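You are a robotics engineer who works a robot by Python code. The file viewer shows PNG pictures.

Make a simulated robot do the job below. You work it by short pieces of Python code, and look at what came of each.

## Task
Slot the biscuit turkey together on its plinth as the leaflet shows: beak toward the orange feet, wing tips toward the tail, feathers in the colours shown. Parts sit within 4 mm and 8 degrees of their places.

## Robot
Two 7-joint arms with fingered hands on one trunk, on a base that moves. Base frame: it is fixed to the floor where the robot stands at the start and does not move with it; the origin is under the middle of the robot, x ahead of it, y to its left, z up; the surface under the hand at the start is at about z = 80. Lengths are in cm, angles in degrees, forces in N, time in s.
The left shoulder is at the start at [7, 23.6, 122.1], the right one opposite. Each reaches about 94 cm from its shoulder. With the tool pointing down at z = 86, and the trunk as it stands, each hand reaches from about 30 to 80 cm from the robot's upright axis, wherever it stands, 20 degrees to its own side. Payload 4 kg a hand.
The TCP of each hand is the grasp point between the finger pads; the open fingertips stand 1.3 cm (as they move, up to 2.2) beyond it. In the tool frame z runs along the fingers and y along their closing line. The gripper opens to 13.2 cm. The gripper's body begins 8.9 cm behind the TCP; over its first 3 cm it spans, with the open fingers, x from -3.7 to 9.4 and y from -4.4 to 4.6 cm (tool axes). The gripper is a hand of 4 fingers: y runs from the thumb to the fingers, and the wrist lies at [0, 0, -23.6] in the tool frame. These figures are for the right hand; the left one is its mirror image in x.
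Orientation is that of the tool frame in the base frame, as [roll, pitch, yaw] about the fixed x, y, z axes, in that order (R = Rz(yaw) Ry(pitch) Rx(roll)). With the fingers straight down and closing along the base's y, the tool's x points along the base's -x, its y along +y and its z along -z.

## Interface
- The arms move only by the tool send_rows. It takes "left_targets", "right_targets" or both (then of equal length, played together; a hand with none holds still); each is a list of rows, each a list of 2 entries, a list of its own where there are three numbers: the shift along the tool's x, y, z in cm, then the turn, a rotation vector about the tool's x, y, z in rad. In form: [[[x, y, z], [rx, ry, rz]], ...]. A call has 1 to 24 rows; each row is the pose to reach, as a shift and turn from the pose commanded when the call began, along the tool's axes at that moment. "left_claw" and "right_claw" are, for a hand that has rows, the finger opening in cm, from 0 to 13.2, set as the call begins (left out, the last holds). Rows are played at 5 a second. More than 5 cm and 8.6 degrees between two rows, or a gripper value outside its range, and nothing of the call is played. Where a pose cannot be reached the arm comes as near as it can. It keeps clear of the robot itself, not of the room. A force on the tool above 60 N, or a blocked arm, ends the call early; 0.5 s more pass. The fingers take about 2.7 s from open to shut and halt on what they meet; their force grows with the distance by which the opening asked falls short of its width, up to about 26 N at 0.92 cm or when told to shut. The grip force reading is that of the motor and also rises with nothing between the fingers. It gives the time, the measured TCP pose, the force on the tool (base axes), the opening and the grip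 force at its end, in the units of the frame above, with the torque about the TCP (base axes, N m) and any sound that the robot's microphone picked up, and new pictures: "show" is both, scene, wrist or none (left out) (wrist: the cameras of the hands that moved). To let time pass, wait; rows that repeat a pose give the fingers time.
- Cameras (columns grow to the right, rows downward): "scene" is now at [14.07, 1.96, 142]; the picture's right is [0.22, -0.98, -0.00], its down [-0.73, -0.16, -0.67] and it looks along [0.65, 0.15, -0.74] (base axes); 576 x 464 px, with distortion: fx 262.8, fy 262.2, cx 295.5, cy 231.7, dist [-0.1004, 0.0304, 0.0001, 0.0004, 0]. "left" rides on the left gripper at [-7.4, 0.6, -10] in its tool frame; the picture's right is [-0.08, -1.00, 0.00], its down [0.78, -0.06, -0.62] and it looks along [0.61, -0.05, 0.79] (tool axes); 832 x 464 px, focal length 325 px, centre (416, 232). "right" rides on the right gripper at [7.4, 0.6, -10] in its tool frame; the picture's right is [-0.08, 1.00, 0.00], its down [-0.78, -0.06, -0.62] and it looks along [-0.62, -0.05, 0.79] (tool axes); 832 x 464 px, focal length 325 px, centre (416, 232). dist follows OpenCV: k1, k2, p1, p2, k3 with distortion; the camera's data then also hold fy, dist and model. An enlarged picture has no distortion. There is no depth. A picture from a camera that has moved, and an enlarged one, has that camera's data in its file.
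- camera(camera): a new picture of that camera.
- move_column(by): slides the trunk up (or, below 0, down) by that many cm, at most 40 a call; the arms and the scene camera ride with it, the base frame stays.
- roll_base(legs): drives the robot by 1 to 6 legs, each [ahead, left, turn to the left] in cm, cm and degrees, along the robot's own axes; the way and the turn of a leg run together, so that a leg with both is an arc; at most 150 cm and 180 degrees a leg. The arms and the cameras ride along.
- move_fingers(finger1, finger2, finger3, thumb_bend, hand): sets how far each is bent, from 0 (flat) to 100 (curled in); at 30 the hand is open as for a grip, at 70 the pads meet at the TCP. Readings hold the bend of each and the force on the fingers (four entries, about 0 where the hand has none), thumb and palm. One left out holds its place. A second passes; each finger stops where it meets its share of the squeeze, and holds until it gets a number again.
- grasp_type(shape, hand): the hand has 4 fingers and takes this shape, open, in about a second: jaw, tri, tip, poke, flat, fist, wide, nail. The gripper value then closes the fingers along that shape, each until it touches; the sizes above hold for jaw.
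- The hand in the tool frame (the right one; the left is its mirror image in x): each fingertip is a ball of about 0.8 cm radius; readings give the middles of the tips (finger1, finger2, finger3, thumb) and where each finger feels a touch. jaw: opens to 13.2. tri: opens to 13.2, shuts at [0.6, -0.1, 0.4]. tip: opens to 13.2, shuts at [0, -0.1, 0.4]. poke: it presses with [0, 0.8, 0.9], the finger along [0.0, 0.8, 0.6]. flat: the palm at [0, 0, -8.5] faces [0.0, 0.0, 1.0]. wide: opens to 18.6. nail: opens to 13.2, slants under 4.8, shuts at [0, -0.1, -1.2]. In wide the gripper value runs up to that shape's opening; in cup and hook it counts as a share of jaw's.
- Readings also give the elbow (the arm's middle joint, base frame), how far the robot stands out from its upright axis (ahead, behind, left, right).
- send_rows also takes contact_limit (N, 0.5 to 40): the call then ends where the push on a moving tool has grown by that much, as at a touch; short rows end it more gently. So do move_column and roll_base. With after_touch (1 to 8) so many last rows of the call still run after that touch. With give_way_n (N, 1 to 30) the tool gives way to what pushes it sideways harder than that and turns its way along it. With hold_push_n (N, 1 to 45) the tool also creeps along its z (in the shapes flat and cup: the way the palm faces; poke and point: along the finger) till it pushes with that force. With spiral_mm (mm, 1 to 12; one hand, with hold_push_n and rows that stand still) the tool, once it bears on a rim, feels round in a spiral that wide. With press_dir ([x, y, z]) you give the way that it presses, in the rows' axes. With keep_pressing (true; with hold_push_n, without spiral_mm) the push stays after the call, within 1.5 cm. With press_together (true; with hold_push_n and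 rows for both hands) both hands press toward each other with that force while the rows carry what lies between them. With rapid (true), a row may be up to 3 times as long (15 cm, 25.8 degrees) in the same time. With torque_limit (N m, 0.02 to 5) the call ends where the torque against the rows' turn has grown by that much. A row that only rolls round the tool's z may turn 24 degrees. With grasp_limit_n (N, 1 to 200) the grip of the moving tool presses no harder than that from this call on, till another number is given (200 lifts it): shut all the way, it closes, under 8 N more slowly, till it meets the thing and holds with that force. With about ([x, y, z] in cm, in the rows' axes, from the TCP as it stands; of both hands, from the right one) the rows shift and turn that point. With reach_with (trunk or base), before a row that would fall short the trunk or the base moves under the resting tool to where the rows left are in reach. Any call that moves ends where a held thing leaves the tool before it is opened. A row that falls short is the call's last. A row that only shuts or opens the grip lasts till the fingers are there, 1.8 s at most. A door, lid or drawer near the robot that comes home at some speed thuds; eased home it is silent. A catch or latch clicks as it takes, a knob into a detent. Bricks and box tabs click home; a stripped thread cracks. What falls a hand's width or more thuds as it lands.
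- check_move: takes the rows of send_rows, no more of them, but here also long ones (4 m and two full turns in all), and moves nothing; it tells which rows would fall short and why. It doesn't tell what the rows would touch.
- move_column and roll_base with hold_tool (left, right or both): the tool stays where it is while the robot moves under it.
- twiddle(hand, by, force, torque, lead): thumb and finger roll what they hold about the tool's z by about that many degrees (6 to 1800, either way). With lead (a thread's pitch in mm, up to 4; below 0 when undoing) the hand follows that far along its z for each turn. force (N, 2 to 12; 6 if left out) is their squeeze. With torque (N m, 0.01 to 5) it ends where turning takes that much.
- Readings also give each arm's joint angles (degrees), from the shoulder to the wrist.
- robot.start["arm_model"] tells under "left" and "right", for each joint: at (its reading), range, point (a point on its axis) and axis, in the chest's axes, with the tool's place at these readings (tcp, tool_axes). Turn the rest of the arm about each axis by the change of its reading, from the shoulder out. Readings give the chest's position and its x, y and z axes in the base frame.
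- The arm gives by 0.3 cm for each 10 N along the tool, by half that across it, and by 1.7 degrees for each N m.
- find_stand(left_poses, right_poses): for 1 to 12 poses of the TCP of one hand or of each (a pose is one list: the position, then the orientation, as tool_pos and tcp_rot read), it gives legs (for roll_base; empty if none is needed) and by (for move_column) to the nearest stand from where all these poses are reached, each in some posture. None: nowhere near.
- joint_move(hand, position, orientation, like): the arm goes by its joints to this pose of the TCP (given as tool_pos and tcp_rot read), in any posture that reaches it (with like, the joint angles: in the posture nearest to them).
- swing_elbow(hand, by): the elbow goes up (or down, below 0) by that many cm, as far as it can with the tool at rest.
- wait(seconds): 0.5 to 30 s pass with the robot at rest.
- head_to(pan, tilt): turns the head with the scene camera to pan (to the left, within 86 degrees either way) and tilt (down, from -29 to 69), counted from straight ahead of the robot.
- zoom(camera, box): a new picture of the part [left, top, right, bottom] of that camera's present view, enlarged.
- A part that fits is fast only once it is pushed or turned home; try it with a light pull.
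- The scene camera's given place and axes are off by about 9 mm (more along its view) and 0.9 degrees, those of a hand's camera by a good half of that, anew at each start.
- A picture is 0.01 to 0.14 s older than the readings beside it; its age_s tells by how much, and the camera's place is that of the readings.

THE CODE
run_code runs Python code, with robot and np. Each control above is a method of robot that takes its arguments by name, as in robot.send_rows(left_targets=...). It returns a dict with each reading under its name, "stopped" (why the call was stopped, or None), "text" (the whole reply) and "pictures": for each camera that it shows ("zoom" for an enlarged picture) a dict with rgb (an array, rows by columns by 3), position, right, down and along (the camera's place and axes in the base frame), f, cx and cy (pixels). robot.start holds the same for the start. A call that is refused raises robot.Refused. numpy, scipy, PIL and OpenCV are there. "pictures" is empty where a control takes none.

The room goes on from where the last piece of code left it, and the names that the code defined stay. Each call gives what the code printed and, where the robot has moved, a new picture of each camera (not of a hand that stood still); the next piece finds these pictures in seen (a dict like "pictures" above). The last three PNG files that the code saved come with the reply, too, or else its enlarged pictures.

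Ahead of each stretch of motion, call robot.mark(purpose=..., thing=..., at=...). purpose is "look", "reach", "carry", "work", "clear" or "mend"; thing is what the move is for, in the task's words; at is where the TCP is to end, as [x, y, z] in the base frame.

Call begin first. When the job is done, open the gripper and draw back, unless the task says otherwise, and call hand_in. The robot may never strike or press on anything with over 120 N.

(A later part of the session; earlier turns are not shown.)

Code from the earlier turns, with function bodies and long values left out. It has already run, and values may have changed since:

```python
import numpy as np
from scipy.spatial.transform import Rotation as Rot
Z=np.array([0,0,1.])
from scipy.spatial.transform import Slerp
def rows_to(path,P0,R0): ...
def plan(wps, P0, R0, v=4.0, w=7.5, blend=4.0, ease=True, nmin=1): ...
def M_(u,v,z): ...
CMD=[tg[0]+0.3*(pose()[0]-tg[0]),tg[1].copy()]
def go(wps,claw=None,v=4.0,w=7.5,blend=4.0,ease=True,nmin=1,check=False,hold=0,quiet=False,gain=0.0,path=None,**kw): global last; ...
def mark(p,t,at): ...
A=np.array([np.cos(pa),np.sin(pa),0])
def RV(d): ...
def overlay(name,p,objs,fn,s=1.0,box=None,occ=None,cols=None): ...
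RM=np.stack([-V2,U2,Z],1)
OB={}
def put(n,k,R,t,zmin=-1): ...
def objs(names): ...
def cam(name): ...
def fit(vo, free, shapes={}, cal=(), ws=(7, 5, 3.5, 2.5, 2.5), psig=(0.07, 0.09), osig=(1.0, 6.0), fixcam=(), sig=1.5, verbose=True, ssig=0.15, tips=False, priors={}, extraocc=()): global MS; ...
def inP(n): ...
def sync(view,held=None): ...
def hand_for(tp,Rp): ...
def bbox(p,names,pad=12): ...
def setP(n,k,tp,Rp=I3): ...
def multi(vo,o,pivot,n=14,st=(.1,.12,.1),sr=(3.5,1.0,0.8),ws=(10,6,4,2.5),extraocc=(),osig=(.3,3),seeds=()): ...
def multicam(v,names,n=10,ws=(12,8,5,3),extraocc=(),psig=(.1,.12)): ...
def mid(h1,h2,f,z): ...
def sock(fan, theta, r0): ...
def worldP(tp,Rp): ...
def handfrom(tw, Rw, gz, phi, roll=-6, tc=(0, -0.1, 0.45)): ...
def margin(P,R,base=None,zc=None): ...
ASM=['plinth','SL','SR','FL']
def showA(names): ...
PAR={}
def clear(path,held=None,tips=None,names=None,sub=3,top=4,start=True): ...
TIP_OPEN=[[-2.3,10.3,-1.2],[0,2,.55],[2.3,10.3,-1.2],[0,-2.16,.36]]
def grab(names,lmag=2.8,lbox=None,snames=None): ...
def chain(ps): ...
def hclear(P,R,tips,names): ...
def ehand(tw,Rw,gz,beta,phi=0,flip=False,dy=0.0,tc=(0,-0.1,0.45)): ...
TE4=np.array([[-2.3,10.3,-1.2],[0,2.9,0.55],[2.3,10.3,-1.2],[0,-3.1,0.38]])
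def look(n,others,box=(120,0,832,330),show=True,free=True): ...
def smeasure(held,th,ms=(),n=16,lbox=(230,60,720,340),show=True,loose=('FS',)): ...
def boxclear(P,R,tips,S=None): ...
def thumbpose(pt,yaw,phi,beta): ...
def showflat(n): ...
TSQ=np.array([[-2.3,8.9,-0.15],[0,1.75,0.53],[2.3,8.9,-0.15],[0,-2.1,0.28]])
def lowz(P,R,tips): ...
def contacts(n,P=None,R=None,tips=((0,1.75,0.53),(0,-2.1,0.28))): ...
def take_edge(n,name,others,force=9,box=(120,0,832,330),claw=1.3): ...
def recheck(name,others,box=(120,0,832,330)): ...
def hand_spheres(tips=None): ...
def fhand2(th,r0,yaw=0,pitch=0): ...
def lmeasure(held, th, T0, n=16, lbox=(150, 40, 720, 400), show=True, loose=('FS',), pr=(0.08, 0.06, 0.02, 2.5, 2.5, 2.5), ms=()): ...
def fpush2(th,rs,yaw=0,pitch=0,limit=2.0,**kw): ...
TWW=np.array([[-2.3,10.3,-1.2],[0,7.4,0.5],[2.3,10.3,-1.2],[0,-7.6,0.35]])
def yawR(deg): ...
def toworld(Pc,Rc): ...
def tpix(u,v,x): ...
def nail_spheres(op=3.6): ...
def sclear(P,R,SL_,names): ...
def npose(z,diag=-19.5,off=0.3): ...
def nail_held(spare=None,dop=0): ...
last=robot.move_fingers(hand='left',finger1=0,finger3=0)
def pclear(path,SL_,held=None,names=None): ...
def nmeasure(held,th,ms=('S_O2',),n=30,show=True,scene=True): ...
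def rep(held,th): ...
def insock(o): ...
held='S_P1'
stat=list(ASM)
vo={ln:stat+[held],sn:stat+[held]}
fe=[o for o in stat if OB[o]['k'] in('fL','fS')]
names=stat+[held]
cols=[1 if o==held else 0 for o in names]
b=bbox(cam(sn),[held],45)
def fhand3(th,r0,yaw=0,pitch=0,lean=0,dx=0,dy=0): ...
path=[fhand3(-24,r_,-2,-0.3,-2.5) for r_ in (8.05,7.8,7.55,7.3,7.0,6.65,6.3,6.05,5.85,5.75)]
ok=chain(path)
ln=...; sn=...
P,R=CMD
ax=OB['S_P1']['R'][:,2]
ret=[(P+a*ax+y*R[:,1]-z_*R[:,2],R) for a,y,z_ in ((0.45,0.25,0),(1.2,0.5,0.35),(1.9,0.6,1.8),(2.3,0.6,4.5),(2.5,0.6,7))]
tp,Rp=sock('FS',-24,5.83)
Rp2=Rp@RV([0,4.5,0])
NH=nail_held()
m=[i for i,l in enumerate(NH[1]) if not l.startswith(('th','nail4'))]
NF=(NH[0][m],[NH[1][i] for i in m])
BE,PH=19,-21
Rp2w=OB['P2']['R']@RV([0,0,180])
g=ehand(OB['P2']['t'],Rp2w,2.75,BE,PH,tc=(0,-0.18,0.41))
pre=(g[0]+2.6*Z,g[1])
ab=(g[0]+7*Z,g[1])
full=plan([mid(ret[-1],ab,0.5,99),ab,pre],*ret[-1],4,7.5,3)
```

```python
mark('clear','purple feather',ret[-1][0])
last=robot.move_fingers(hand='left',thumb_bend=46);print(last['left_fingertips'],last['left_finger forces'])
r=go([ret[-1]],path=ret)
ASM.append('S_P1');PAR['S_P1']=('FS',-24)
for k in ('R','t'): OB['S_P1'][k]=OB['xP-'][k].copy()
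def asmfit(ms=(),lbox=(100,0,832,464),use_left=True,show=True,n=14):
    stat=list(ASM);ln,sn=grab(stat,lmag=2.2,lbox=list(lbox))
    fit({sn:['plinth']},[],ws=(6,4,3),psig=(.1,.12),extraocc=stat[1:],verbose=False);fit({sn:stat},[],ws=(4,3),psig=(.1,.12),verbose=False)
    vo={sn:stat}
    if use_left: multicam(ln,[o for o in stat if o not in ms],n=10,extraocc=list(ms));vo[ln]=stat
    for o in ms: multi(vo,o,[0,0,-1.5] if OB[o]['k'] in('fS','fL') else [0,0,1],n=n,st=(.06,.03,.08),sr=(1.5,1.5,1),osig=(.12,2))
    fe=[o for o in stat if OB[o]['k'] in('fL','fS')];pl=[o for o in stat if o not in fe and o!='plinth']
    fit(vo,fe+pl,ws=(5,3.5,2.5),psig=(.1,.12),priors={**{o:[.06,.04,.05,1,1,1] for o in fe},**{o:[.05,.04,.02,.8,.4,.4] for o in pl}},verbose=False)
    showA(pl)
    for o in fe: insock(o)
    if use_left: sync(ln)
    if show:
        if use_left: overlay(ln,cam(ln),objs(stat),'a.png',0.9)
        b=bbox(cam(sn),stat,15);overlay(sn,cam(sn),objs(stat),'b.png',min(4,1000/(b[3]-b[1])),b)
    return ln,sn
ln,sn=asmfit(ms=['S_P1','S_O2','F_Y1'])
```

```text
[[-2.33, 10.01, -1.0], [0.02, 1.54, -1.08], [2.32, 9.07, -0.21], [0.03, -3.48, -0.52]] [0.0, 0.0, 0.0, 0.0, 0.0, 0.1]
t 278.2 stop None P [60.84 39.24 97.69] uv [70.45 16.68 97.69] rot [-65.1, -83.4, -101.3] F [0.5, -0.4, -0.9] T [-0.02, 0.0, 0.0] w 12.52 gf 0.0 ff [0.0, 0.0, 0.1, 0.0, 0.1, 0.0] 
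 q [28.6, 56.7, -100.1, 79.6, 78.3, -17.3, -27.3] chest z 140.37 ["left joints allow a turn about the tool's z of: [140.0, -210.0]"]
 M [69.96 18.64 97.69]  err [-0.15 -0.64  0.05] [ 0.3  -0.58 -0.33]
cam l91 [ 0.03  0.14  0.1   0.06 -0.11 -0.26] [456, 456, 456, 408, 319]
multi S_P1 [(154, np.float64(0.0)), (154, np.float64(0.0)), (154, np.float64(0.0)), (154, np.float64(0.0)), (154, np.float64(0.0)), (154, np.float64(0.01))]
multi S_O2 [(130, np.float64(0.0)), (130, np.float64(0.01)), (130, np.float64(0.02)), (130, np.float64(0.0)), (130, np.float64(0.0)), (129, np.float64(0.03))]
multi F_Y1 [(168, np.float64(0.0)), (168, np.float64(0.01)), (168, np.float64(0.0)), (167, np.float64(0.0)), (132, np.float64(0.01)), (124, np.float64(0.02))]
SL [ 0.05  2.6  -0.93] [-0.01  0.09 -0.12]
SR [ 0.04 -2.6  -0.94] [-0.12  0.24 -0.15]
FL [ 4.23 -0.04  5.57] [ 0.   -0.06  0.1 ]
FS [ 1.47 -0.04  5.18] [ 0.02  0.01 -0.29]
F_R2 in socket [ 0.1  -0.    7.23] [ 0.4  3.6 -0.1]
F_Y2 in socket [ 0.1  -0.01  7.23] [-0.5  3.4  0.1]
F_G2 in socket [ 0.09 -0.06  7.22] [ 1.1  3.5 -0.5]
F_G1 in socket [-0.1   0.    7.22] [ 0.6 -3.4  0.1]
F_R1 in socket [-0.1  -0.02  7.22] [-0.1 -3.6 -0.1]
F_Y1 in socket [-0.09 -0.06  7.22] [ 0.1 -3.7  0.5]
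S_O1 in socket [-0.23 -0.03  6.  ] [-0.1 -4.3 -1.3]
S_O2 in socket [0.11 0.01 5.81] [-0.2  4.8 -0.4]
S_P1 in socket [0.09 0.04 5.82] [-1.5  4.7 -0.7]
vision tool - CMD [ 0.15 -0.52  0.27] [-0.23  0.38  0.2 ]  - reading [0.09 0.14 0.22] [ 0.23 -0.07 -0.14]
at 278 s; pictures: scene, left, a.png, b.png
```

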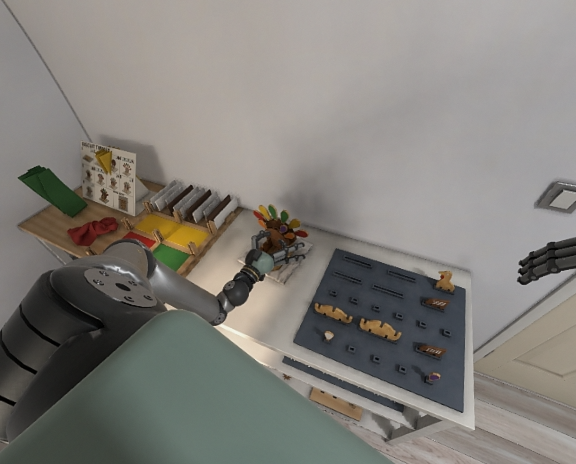

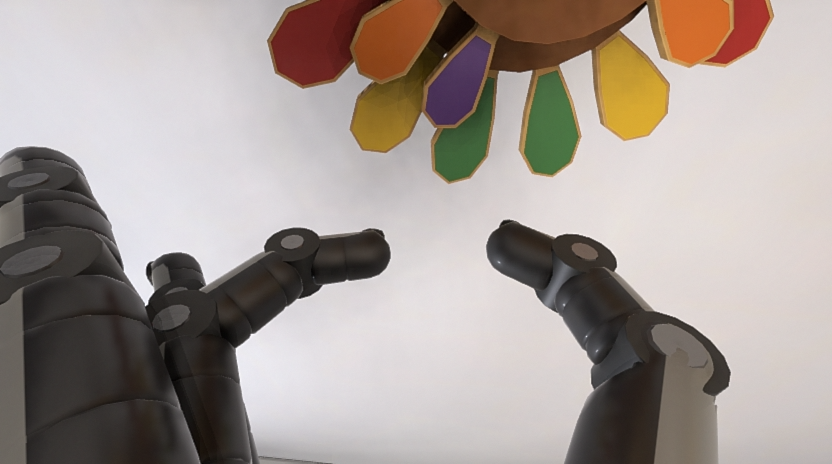

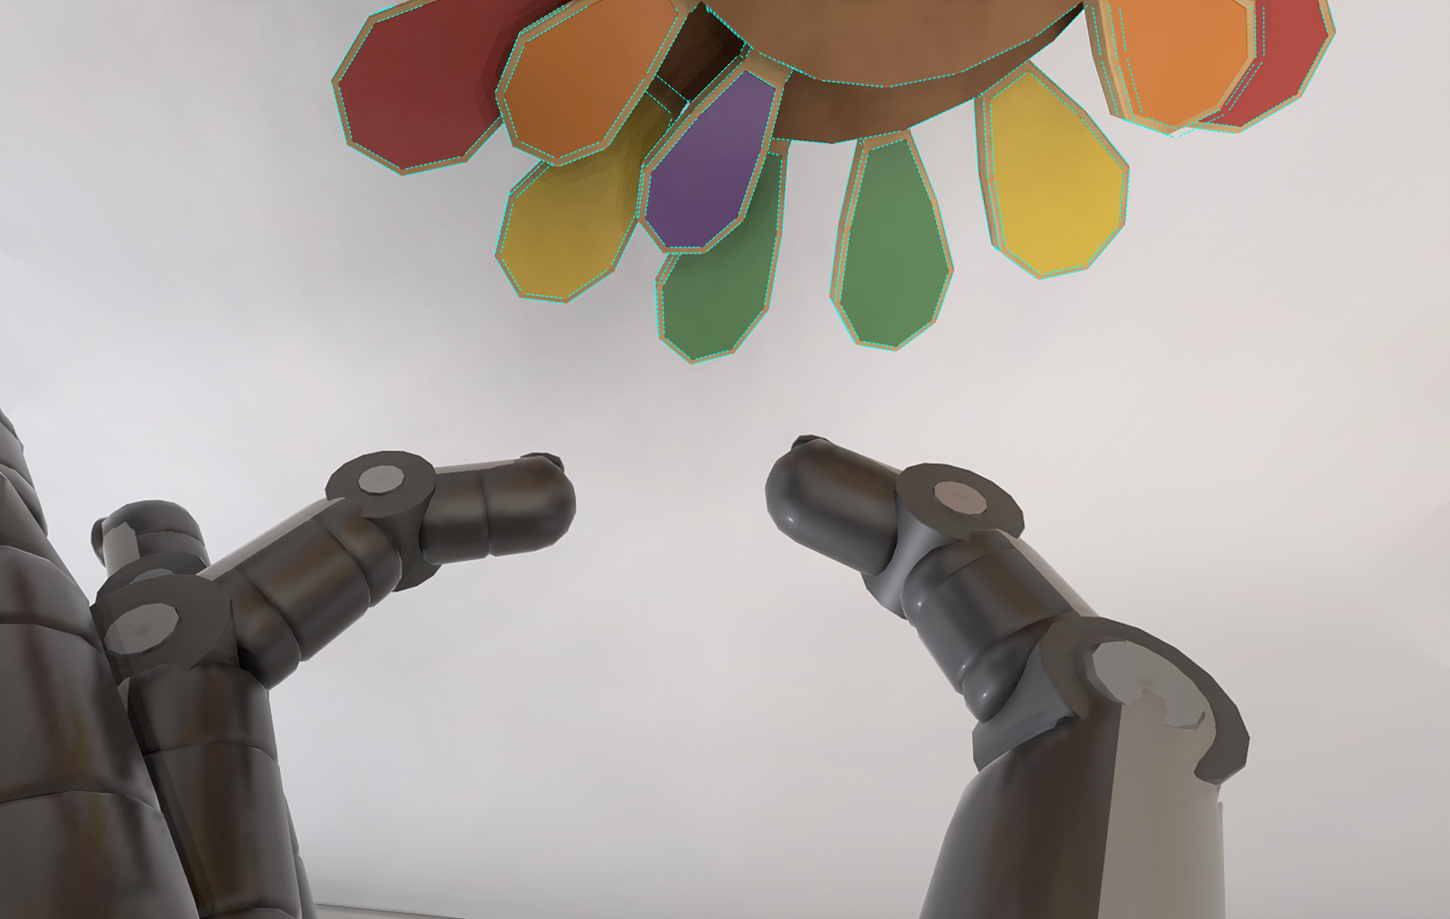

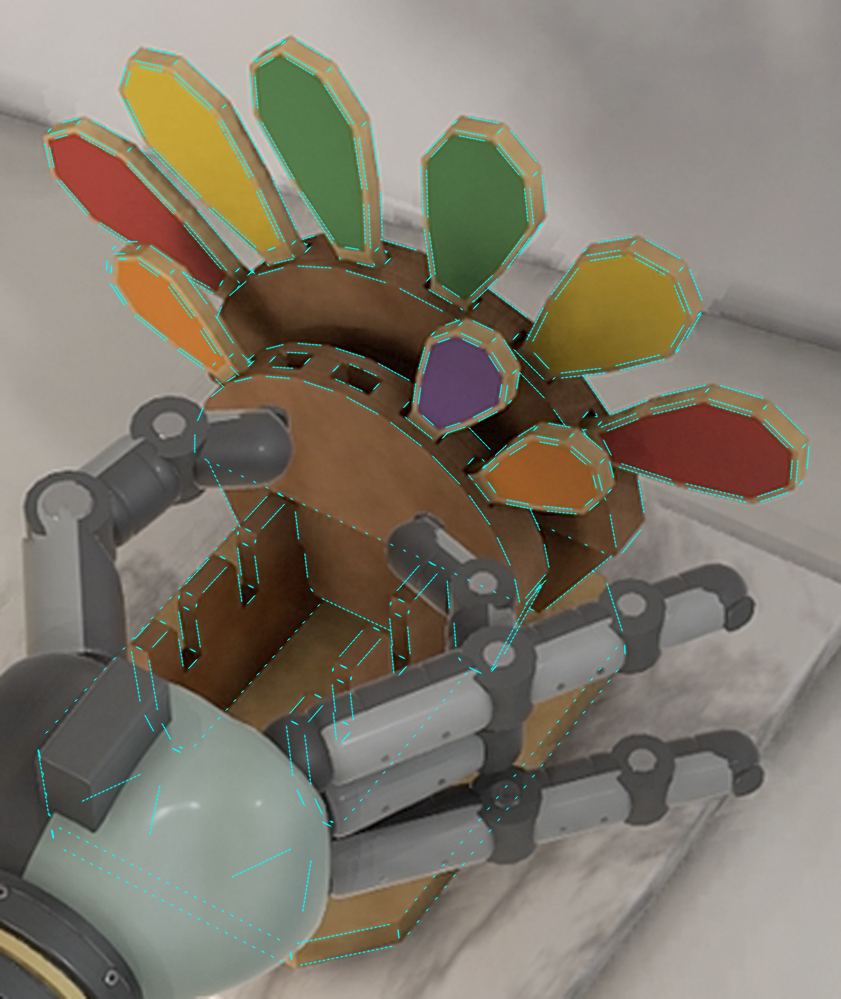

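```python
for k in ('R','t'): OB['S_O1'][k]=OB['xO+'][k].copy()
multi({ln:ASM,sn:ASM},'S_O1',[0,0,-1.5],n=20,st=(.06,.03,.08),sr=(1.5,1.5,1),osig=(.12,2));insock('S_O1')
OB['P2']['R']=Rp2w.copy()
g=ehand(OB['P2']['t'],OB['P2']['R'],2.68,BE,PH,tc=(0,-0.18,0.41),dy=-0.05);pre=(g[0]+2.6*Z,g[1]);ab=(g[0]+7*Z,g[1])
c=tuple(CMD);wps=[mid(c,ab,0.5,99),ab,pre];path=plan(wps,*CMD,4,7.5,3)
d=min(clear(path,tips=TE4),clear(path[:8],tips=TWW));ok=chain(path+[g]);print(ok)
if d>0.6 and ok.startswith('every'):
    mark('reach','purple feather',g[0]);last=robot.grasp_type(shape='tip',hand='left')
    r=go(wps,path=path,claw=4.2)
```

```text
multi S_O1 [(120, np.float64(0.0)), (120, np.float64(0.01)), (119, np.float64(0.0)), (119, np.float64(0.01)), (119, np.float64(0.01)), (119, np.float64(0.0))]
S_O1 in socket [-0.14  0.01  5.83] [-0.2 -4.7 -0.3]
clear: ['P2 0.84 f4.0@18.0', 'S_P1 5.32 nail4@0.0', 'S_O2 5.51 nail2@0.0', 'rib2 6.72 nail4@12.7']
clear: ['S_P1 6.53 f4.0@2.0', 'FS 7.30 f4.0@0.0', 'S_O2 7.42 f2.0@0.0', 'F_R2 7.67 nail2@0.0']
every row is in reach
t 284.2 stop None P [ 59.11 -19.78  88.55] uv [ 49.12 -38.38  88.55] rot [157.9, 17.5, 10.5] F [-0.5, 0.7, -0.5] T [0.02, -0.01, -0.02] w 4.23 gf 0.1 ff [0.0, 0.0, 0.0, 0.0, 0.0, 0.0] 
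 q [61.6, -2.7, -84.1, 50.4, -68.7, 1.0, 53.5] chest z 140.42 ["left joints allow a turn about the tool's z of: [270.0, -140.0]"]
 M [ 50.17 -36.99  88.55]  err [-0.16  0.55 -0.45] [ 0.07  0.13 -0.01]
at 284 s; pictures: scene, left
```

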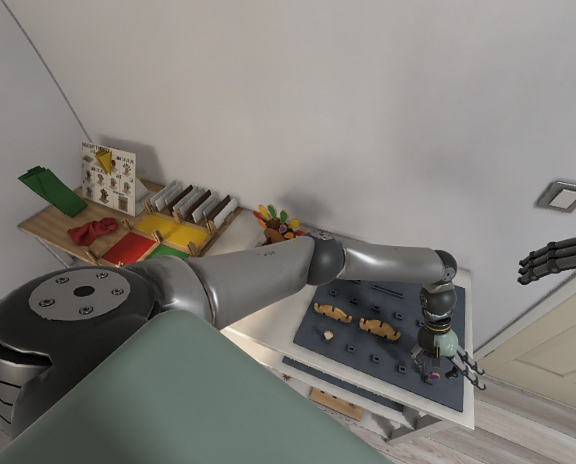

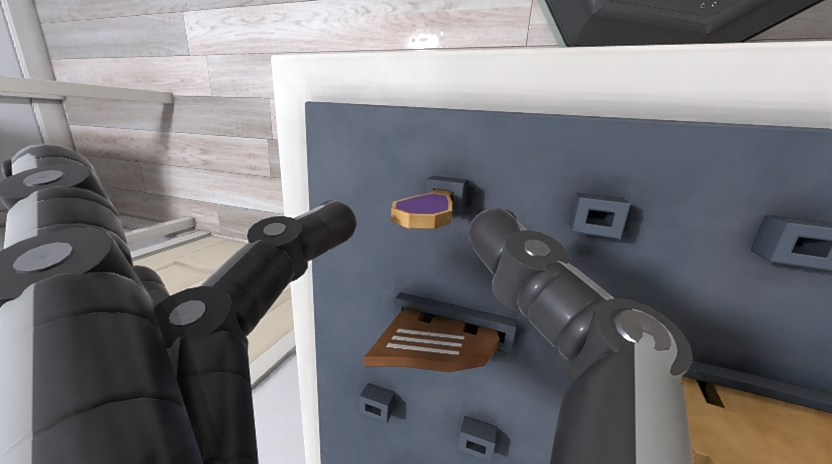

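```python
ln=look('P2',['wing2','rib2'],box=(300,140,832,464))
g=ehand(OB['P2']['t'],OB['P2']['R'],2.68,BE,PH,tc=(0,-0.18,0.41),dy=-0.05)
r=go([g],claw=3.5,v=1.2)
ln=look('P2',['wing2','rib2'],box=(300,140,832,464),free=False);contacts('P2')
```

```text
cam l92 [ 0.07  0.04 -0.12 -0.11 -0.12  0.09] [243, 243, 243, 243, 243]
vision tool - CMD [-0.14  0.51 -0.49] [-0.14 -0.29  0.15]  - reading [ 0.19  0.03 -0.04] [-0.25 -0.19  0.12]
tips in part [[-2.34, -0.06, 5.81], [3.19, -0.15, 3.9]]
P2 [ 50.16 -37.52  83.29] [ -0.34  -0.13 179.9 ]
t 285.5 stop None P [ 59.28 -20.46  86.46] uv [ 49.05 -39.07  86.46] rot [157.9, 17.6, 10.4] F [0.3, -0.7, -0.1] T [-0.01, 0.0, 0.01] w 3.32 gf 0.0 ff [0.0, 0.0, 0.0, 0.0, 0.1, 0.0] 
 q [60.8, -6.3, -86.1, 42.9, -66.8, 3.1, 50.1] chest z 140.42 ["left joints allow a turn about the tool's z of: [270.0, -150.0]"]
 M [ 50.12 -37.69  86.46]  err [-0.21 -0.15  0.06] [ 0.3  -0.12  0.26]
cam l93 [ 0.13 -0.01 -0.15 -0.2  -0.14  0.01] [262, 262, 261, 261, 261]
vision tool - CMD [ 0.08 -0.15  0.01] [-0.07 -0.1  -0.16]  - reading [ 0.23  0.06 -0.05] [-0.27 -0.15  0.21]
tips in part [[-2.73, -0.04, 3.63], [2.26, -0.11, 1.76]]
P2 [ 50.16 -37.52  83.29] [ -0.34  -0.13 179.9 ]
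closed tips [[-2.01, -0.03, 3.28], [1.67, -0.12, 2.12]] contact heights (corner at 2.82) [3.04 2.28] slant 17.6
at 285 s; pictures: scene, left, a.png
```

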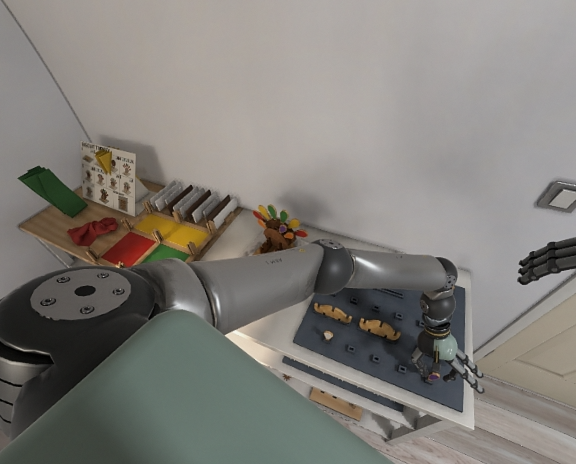

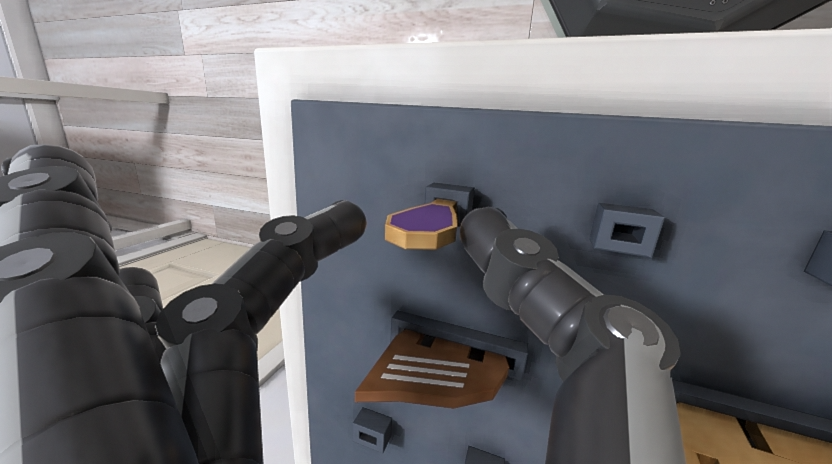

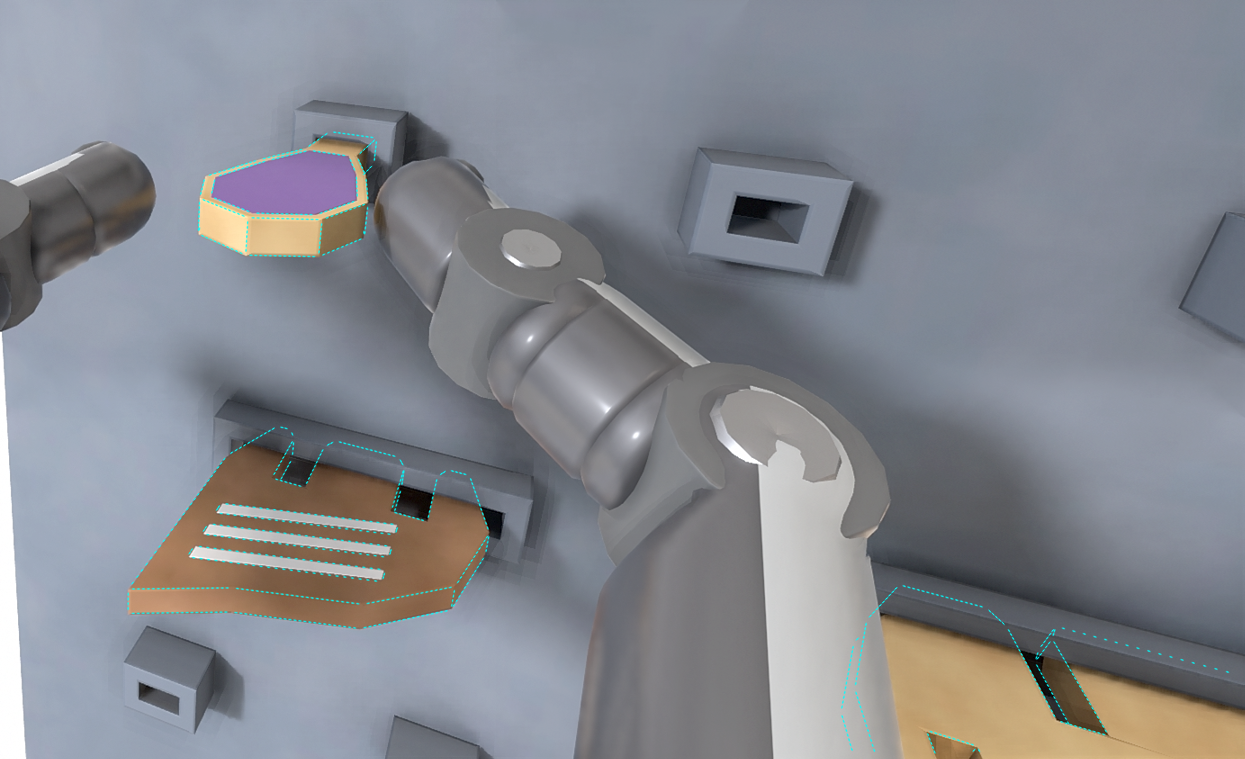

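```python
take_edge('P2','S_P2',['wing2','rib2'],box=(300,140,832,464))
tc_=np.array(last['left_touch'][3])-np.array(last['left_fingertips'][3]);fc_=np.array(last['left_touch'][1])-np.array(last['left_fingertips'][1])
print('normals',np.degrees(np.arctan2(tc_[[0,2]],tc_[1])),np.degrees(np.arctan2(-fc_[[0,2]],-fc_[1])))
```

```text
2.11 [0.1, 8.6, 0.0, 0.0, 8.6, 0.0] [[-2.27, 9.36, -0.54], [-0.01, 1.83, 0.48], [2.3, 9.46, -0.49], [0.04, -2.01, 0.35]] [None, [-0.02, 1.27, 0.47], None, [-0.07, -1.33, 0.46]] [-0.9, -0.2, 0.0] [11.0, 64.0, 10.0, 63.0]
cam l94 [ 0.13 -0.01 -0.16 -0.17 -0.16  0.02] [187, 187, 187, 187, 187]
vision tool - CMD [ 0.02  0.02 -0.01] [ 0.08 -0.04  0.05]  - reading [ 0.24  0.06 -0.06] [-0.28 -0.21  0.19]
in tool [ 0.69 -1.29  2.76] up [-0.3   0.36 -0.88] x [-0.12 -0.93 -0.34]
multi S_P2 [(58, np.float64(0.0)), (37, np.float64(0.07)), (35, np.float64(0.17)), (28, np.float64(0.07)), (26, np.float64(0.16)), (25, np.float64(0.25))]
vision tool - CMD [0. 0. 0.] [0. 0. 0.]  - reading [ 0.24  0.06 -0.06] [-0.28 -0.21  0.19]
in tool [ 0.71 -1.17  2.71] up [-0.3   0.4  -0.87] x [-0.13 -0.92 -0.38]
[ 50.19 -37.61  83.38] [-0.05 -2.73 -0.43]
closed tips [[-1.8, -0.05, 3.36], [1.76, -0.12, 1.91]] contact heights (corner at 2.82) [3.11 2.07] slant 22.2
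normals [-9.19  9.19] [1.02 1.02]
at 287 s; pictures: scene, left, a.png
```

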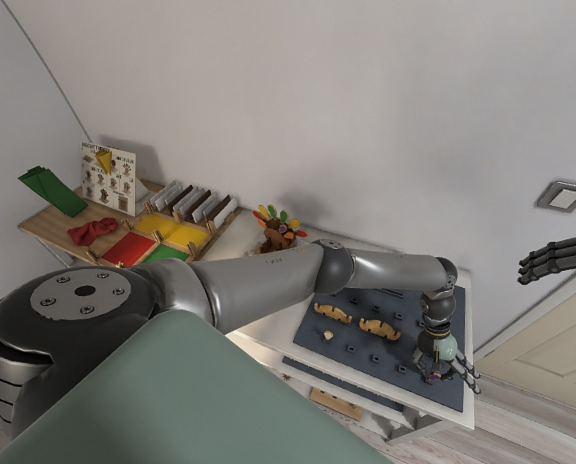

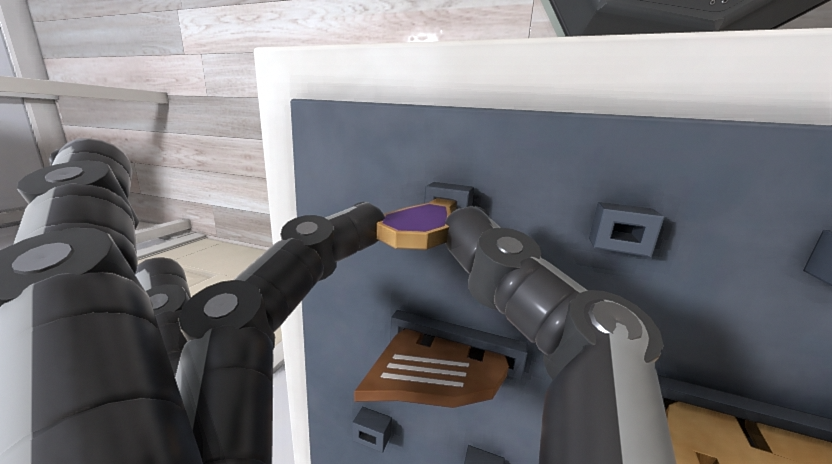

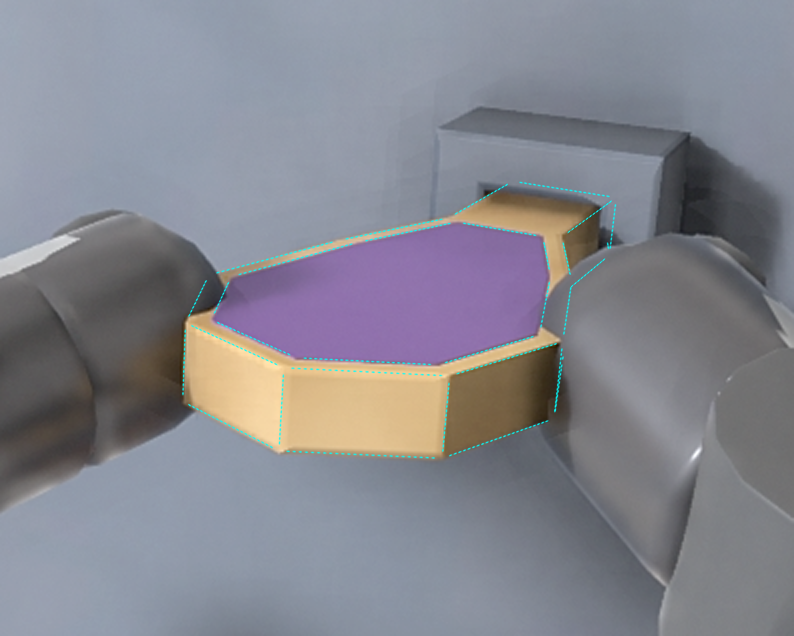

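```python
TSP=np.array([[-2.3,7.8,0.3],last['left_fingertips'][1],[2.3,7.8,0.3],last['left_fingertips'][3]])
for yaw in (0,3):
    for r0 in (8.8,7.8,7,6.3,5.85): print(yaw,r0,sclear(*fhand3(24,r0,yaw,0,2),hand_spheres(TSP),ASM))
P,R=CMD;up=(P+5*Z,R);hv=fhand3(24,8.8,3,0,2);ab=(hv[0]-3*A+1.3*Z,hv[1])
Rmid=RV([0,0,-90])@R;Rmid=Slerp([0,1],Rot.from_matrix([Rmid,RV([0,0,90])@hv[1]]))(0.5).as_matrix()
m=(M_(61,-4,99),Rmid);wps=[up,m,ab,hv];path=plan(wps,*CMD,4,7.8,3);print(len(path),np.round(RM.T@Rmid,2))
clear(path,'S_P2',tips=TSP,top=5);print(chain(path[1::2]+[fhand3(24,r0,2,0,2) for r0 in (8,7,5.8)]))
```

```text
0 8.8 [(1.51, 'F_Y1', 'nail2'), (1.58, 'F_G1', 'f4.0'), (2.47, 'S_O1', 'nail2'), (2.87, 'F_G2', 'f4.1')]
0 7.8 [(1.51, 'F_Y1', 'nail2'), (1.59, 'F_G1', 'f4.0'), (1.71, 'S_O1', 'nail2'), (2.07, 'FL', 'nail4')]
0 7 [(1.11, 'S_O1', 'nail2'), (1.43, 'F_R1', 'f1.0'), (1.49, 'F_Y1', 'f1.1'), (1.54, 'FL', 'nail4')]
0 6.3 [(0.64, 'S_O1', 'nail2'), (0.77, 'F_R1', 'f1.0'), (1.04, 'F_Y1', 'f1.1'), (1.25, 'FL', 'nail4')]
0 5.85 [(0.36, 'F_R1', 'f1.0'), (0.5, 'S_O1', 'nail2'), (0.76, 'F_Y1', 'f1.1'), (1.2, 'FS', 'nail4')]
3 8.8 [(1.48, 'F_G1', 'f4.0'), (1.6, 'F_Y1', 'nail2'), (2.48, 'S_O1', 'nail2'), (2.71, 'F_G2', 'f4.1')]
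3 7.8 [(1.5, 'F_G1', 'f4.0'), (1.61, 'F_Y1', 'nail2'), (1.72, 'S_O1', 'nail2'), (2.01, 'FL', 'nail4')]
3 7 [(1.12, 'S_O1', 'nail2'), (1.46, 'FL', 'nail4'), (1.5, 'F_R1', 'f1.0'), (1.51, 'F_G1', 'f4.0')]
3 6.3 [(0.65, 'S_O1', 'nail2'), (0.86, 'F_R1', 'f1.0'), (1.17, 'FL', 'nail4'), (1.22, 'F_Y1', 'f1.1')]
3 5.85 [(0.48, 'F_R1', 'f1.0'), (0.5, 'S_O1', 'f2.0'), (0.95, 'F_Y1', 'f1.1'), (1.13, 'FL', 'nail4')]
28 [[ 0.95 -0.04 -0.32]
 [-0.1  -0.98 -0.18]
 [-0.3   0.2  -0.93]]
clear: ['FS 1.07 held@28.0', 'F_G1 1.48 f4.0@28.0', 'F_Y1 1.60 nail2@28.0', 'FL 1.68 held@28.0', 'S_O1 1.73 held@28.0']
left hand would fall short: row 13 (row 13: joint 3 at its end (1 is at the shoulder); short by 4.6 cm and 262.0 degrees; another posture of the arm reaches the last pose; with reach_with the robot looks for a place from which the rows are in reach)
at 287 s; pictures: scene
```

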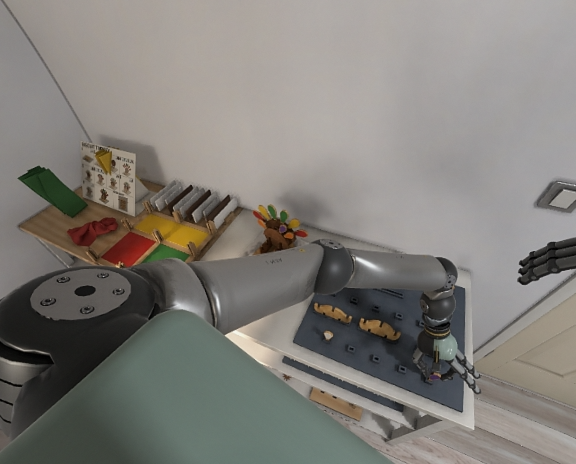

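```python
def chain(ps):
    rows=rows_to(ps,*CMD);prev=np.zeros(3);out=[]
    for sft,rv in rows:
        rv=np.array(rv);n_=np.linalg.norm(rv)
        if n_>1e-6:
            alt=rv*(1-2*np.pi/n_)
            if np.linalg.norm(alt-prev)<np.linalg.norm(rv-prev): rv=alt
        prev=rv;out.append([sft,[float(x) for x in rv]])
    return robot.check_move(left_targets=out)['text'].split('left fingertips')[0].strip()
ok=chain(path[1::2]+[fhand3(24,r0,2,0,2) for r0 in (8,7,5.8)]);print(ok)
if ok.startswith('every'):
    mark('carry','purple feather',hv[0]);r=go(wps,path=path)
    if not r['stopped']: print(last['left_fingertips']);ln,sn=smeasure('S_P2',24)
```

```text
every row is in reach
t 294.6 stop None P [65.46 50.88 98.73] uv [78.69 26.11 98.73] rot [177.8, 17.3, -167.1] F [-0.4, -0.1, -0.2] T [-0.01, -0.01, -0.02] w 2.04 gf 9.1 ff [0.0, 8.4, 0.0, 0.0, 8.2, 0.0] 
 q [96.4, 58.2, -125.9, 68.6, -46.4, 5.7, -158.4] chest z 140.17 ["left joints allow a turn about the tool's z of: [20.0, -360.0]"]
 M [77.93 28.3  98.73]  err [ 0.19 -0.13  0.3 ] [-0.26  0.35  0.02]
[[-2.33, 7.81, 0.39], [-0.01, 1.83, 0.48], [2.23, 7.71, 0.25], [-0.01, -1.99, 0.42]]
cam l95 [-0.06 -0.01 -0.05  0.05  0.02 -0.06] [1263, 1261, 1248, 1242, 1231]
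FS [ 1.46 -0.04  5.17] [-0.06  0.02 -0.94]
multi S_P2 [(143, np.float64(0.0)), (143, np.float64(0.0)), (143, np.float64(0.0)), (143, np.float64(0.0)), (142, np.float64(0.01)), (138, np.float64(0.01))]
vision tool - CMD [ 0.15 -0.02  0.12] [0.21 0.36 0.08]  - reading [-0.07  0.04 -0.18] [ 0.04 -0.04  0.01]
in tool [ 0.76 -1.15  2.8 ] up [-0.3   0.39 -0.87] x [-0.12 -0.92 -0.37]
stem tip [-0.04  0.07  6.62] origin [0.08 0.07 8.82] rot [0.  3.1 3.7]
at 295 s; pictures: scene, left, a.png
```

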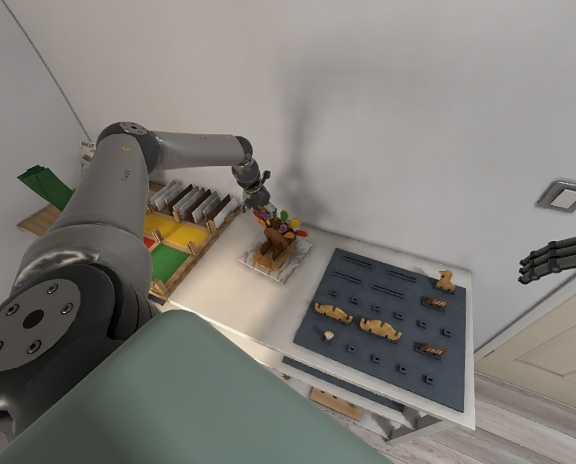

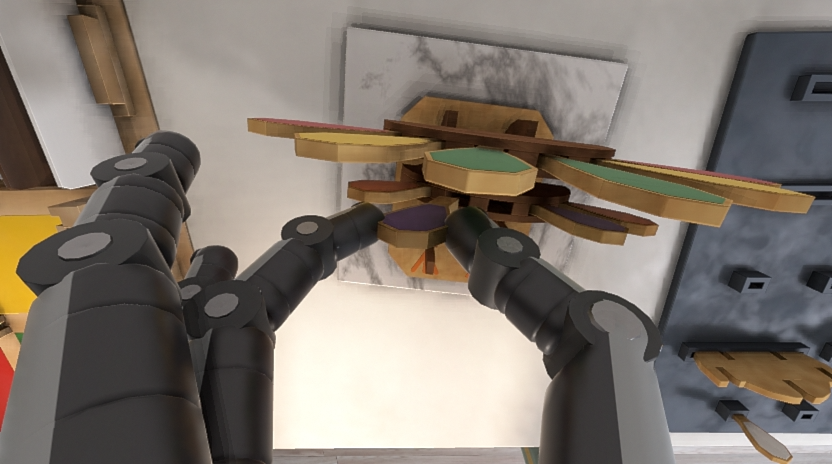

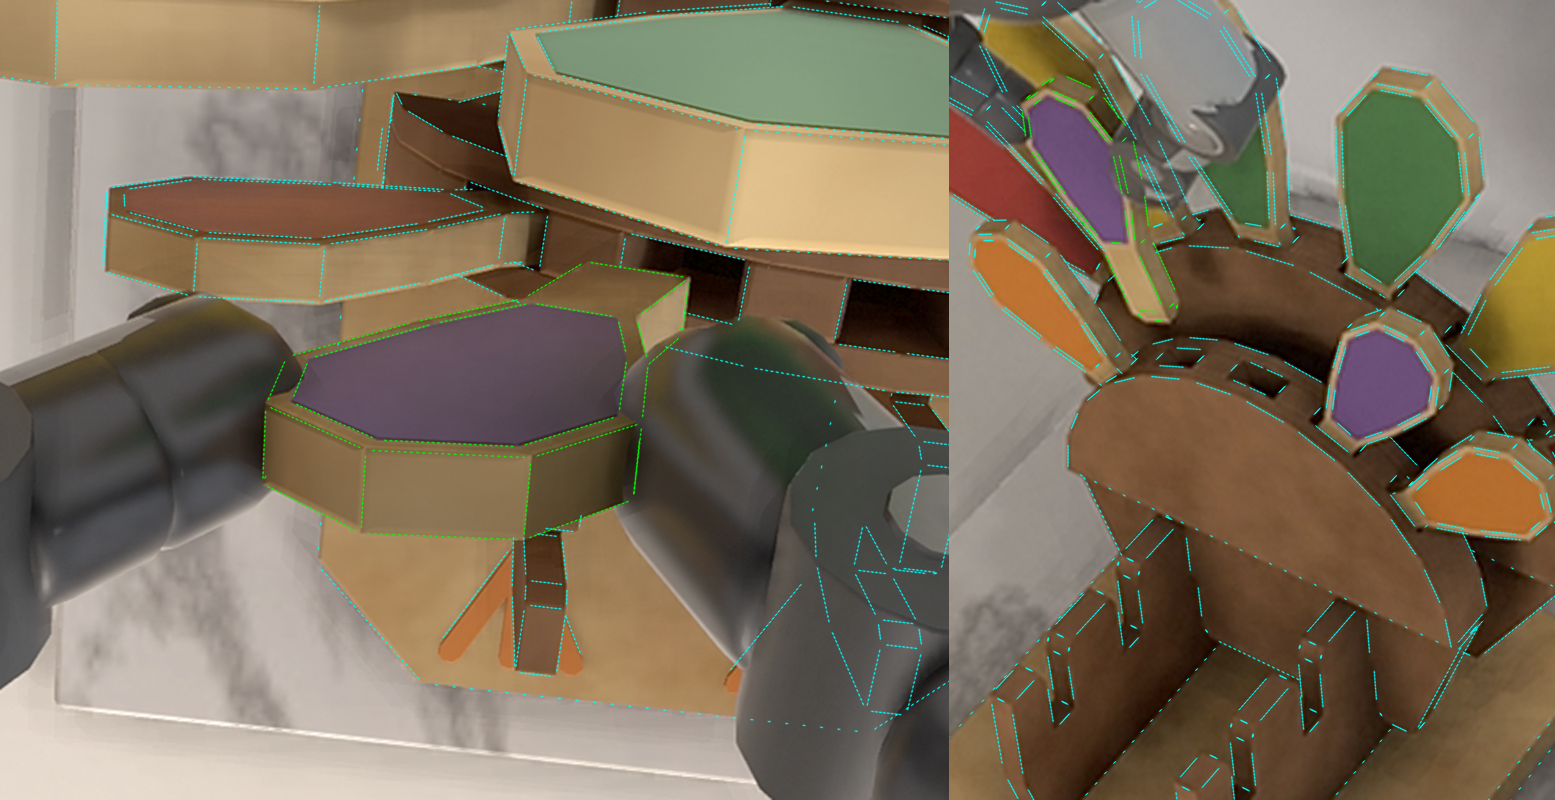

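```python
mark('work','purple feather',fhand3(24,5.8)[0])
path=[fhand3(24,r_,2,0,2) for r_ in (8.55,8.2,7.9)];r=go([path[-1]],path=path,contact_limit=1.8)
ln,sn=smeasure('S_P2',24,n=6,show=False)
tp,Rp=sock('FS',24,0);t,R=inP('S_P2');e=Rp.T@(t+R@[0,0,-2.2]-tp)
if abs(e[0])<0.2 and abs(e[1])<0.15:
    path=[fhand3(24,r_,2,0,2,dx=0.3*e[0],dy=0.3*e[1]) for r_ in (7.65,7.35,7.0,6.65,6.3,6.05,5.85,5.72)];r=go([path[-1]],path=path,contact_limit=1.8)
    ln,sn=smeasure('S_P2',24,n=10)
```

```text
t 296.2 stop None P [65.39 50.63 97.76] uv [78.54 25.9  97.76] rot [179.2, 17.9, -168.5] F [0.9, -0.3, 1.2] T [0.0, 0.01, 0.02] w 2.04 gf 9.0 ff [0.0, 8.4, 0.0, 0.0, 8.2, 0.0] 
 q [95.1, 58.7, -125.8, 68.3, -44.1, 7.1, -160.1] chest z 140.18 ["left joints allow a turn about the tool's z of: [20.0, -360.0]"]
 M [77.79 28.08 97.76]  err [ 0.03 -0.    0.08] [0.29 0.04 0.17]
cam l96 [-0.1  -0.03 -0.14  0.06 -0.   -0.01] [1302, 1300, 1297, 1284, 595]
FS [ 1.46 -0.04  5.17] [-0.03  0.04 -0.94]
multi S_P2 [(135, np.float64(0.0)), (124, np.float64(0.01)), (83, np.float64(0.03)), (53, np.float64(0.2)), (51, np.float64(0.12)), (25, np.float64(0.12))]
vision tool - CMD [0.05 0.02 0.  ] [-0.12  0.01 -0.26]  - reading [ 0.03  0.01 -0.08] [ 0.11  0.02 -0.01]
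in tool [ 0.76 -1.15  2.81] up [-0.3   0.39 -0.87] x [-0.12 -0.92 -0.37]
stem tip [-0.02  0.04  5.7 ] origin [0.05 0.05 7.9 ] rot [-0.1  1.9  1.8]
t 298.1 stop None P [65.42 49.71 95.92] uv [78.26 25.02 95.92] rot [179.1, 17.9, -168.5] F [0.7, 0.1, 0.3] T [0.01, 0.02, -0.01] w 2.04 gf 8.9 ff [0.0, 8.5, 0.0, 0.1, 8.1, 0.0] 
 q [92.7, 57.9, -125.5, 68.5, -42.2, 5.9, -158.9] chest z 140.17 ["left joints allow a turn about the tool's z of: [20.0, -360.0]"]
 M [77.53 27.2  95.92]  err [-0.12 -0.01  0.23] [0.2  0.01 0.12]
cam l97 [-0.01 -0.07  0.05  0.18 -0.18 -0.18] [916, 916, 912, 910, 892]
FS [ 1.45 -0.06  5.17] [-0.05 -0.1  -0.74]
multi S_P2 [(103, np.float64(0.0)), (103, np.float64(0.01)), (102, np.float64(0.0)), (76, np.float64(0.07)), (72, np.float64(0.11)), (70, np.float64(0.08))]
vision tool - CMD [-0.11 -0.01  0.17] [-0.12 -0.09 -0.37]  - reading [ 0.    0.03 -0.07] [ 0.04 -0.07 -0.19]
in tool [ 0.73 -1.12  2.82] up [-0.29  0.38 -0.88] x [-0.11 -0.92 -0.37]
stem tip [-0.02 -0.04  3.69] origin [ 0.07 -0.04  5.89] rot [0.2 2.4 1.2]
at 298 s; pictures: scene, left, z.png, a.png
```

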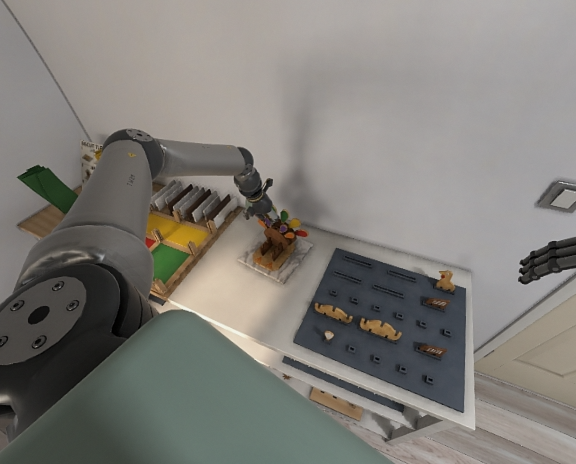

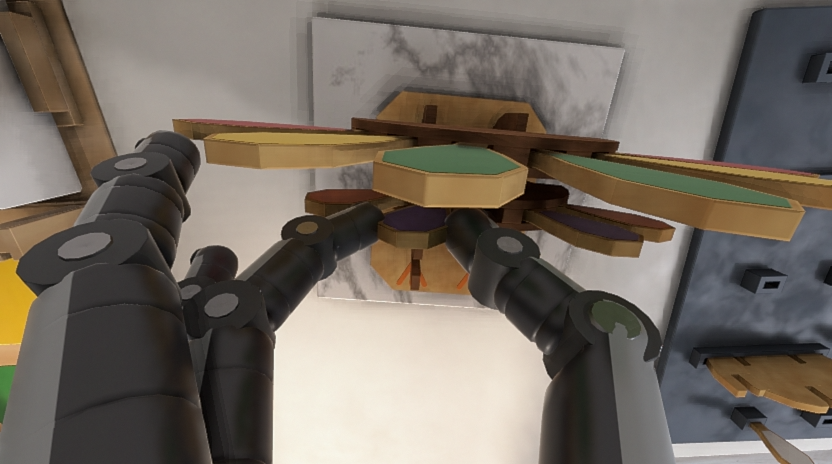

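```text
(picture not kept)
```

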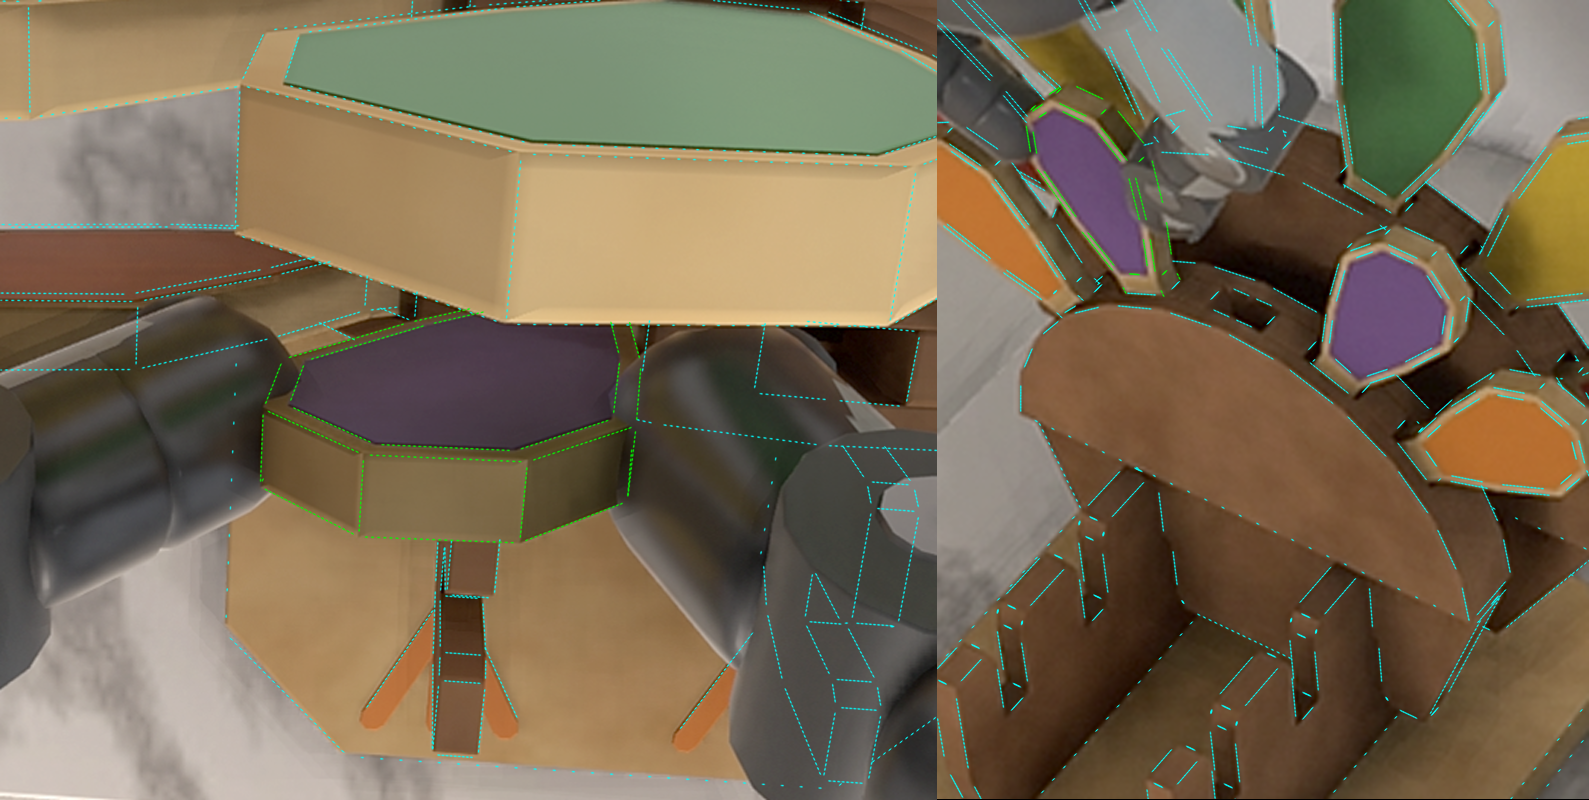

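```python
tp,Rp=sock('FS',24,5.83);Rp2=Rp@RV([0,-4.5,0]);setP('xP+','fS',tp+Rp@[0,0,-1.25]+Rp2@[0,0,1.25],Rp2)
NM=ASM+['xP+']
TF=np.array([[-2.3,7.8,0.3],[0,0.8,0.5],[2.3,7.8,0.3],[0,-1.05,0.3]])
print('face pinch')
for gz in (3.2,3.6):
  for roll in (-5,0):
    print(gz,roll,[sclear(*handfrom(*worldP(*sock('FS',0,r0)),gz,0,roll=roll,tc=(0,-0.15,0.42)),hand_spheres(TF),NM)[:2] for r0 in (7.8,6.8,5.85)])
TG2=np.array([[-2.3,7.8,0.3],[0,1.83,0.48],[2.3,7.8,0.3],[0,-2.0,0.35]])
print('edge grip')
for beta,phi in ((19,-21),(30,-21),(35,15)):
    print(beta,phi,[sclear(*ehand(*worldP(*sock('FS',0,r0)),2.85,beta,phi,tc=(0,-0.1,0.42)),hand_spheres(TG2),NM)[:2] for r0 in (7.3,6.8,6.3)],margin(*ehand(OB['W']['t'],OB['W']['R'],2.7,beta,phi)))
g=handfrom(OB['W']['t'],OB['W']['R'],3.4,0,roll=-5);print(margin(*g),hclear(*g,TF,['rib1','rib2']),hclear(*g,TIP_OPEN,['rib1','rib2']))
```

```text
face pinch
3.2 -5 [[(0.04, 'F_G2', 'f4.1'), (0.12, 'F_G1', 'f4.1')], [(-0.16, 'F_G2', 'f4.1'), (-0.06, 'F_G1', 'f4.1')], [(-0.2, 'F_G2', 'f4.1'), (-0.11, 'F_G1', 'f4.1')]]
3.2 0 [[(0.17, 'F_G2', 'f4.1'), (0.25, 'F_G1', 'f4.1')], [(-0.1, 'F_G2', 'f4.1'), (-0.0, 'F_G1', 'f4.1')], [(-0.14, 'F_G2', 'f4.1'), (-0.04, 'F_G1', 'f4.1')]]
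3.6 -5 [[(0.25, 'F_G2', 'f4.1'), (0.33, 'F_G1', 'f4.1')], [(-0.14, 'F_G2', 'f4.1'), (-0.04, 'F_G1', 'f4.1')], [(-0.18, 'F_G2', 'f4.1'), (-0.09, 'F_G1', 'f4.1')]]
3.6 0 [[(0.38, 'F_G2', 'f4.1'), (0.46, 'F_G1', 'f4.1')], [(-0.07, 'F_G2', 'f4.1'), (0.03, 'F_G1', 'f4.1')], [(-0.12, 'F_G2', 'f4.1'), (-0.02, 'F_G1', 'f4.1')]]
edge grip
19 -21 [[(0.43, 'S_P1', 'f4.0'), (1.26, 'xP+', 'nail2')], [(0.05, 'S_P1', 'f4.0'), (0.79, 'F_Y1', 'f1.0')], [(-0.32, 'S_P1', 'f4.0'), (0.3, 'F_Y1', 'f1.0')]] 10
30 -21 [[(0.42, 'S_P1', 'f4.0'), (1.26, 'xP+', 'nail2')], [(0.04, 'S_P1', 'f4.0'), (0.89, 'xP+', 'nail2')], [(-0.31, 'S_P1', 'f4.0'), (0.53, 'xP+', 'nail2')]] 3
35 15 [[(-0.44, 'F_Y1', 'nail1'), (0.29, 'xP+', 'f2.0')], [(-0.37, 'F_Y1', 'f1.0'), (-0.1, 'xP+', 'f2.0')], [(-0.43, 'xP+', 'f2.0'), (-0.37, 'F_Y1', 'f1.0')]] 15
15 (3.1, 'rib1', 'f4.2') (2.81, 'rib1', 'f4.2')
at 298 s; pictures: none, as the robot has not moved
```

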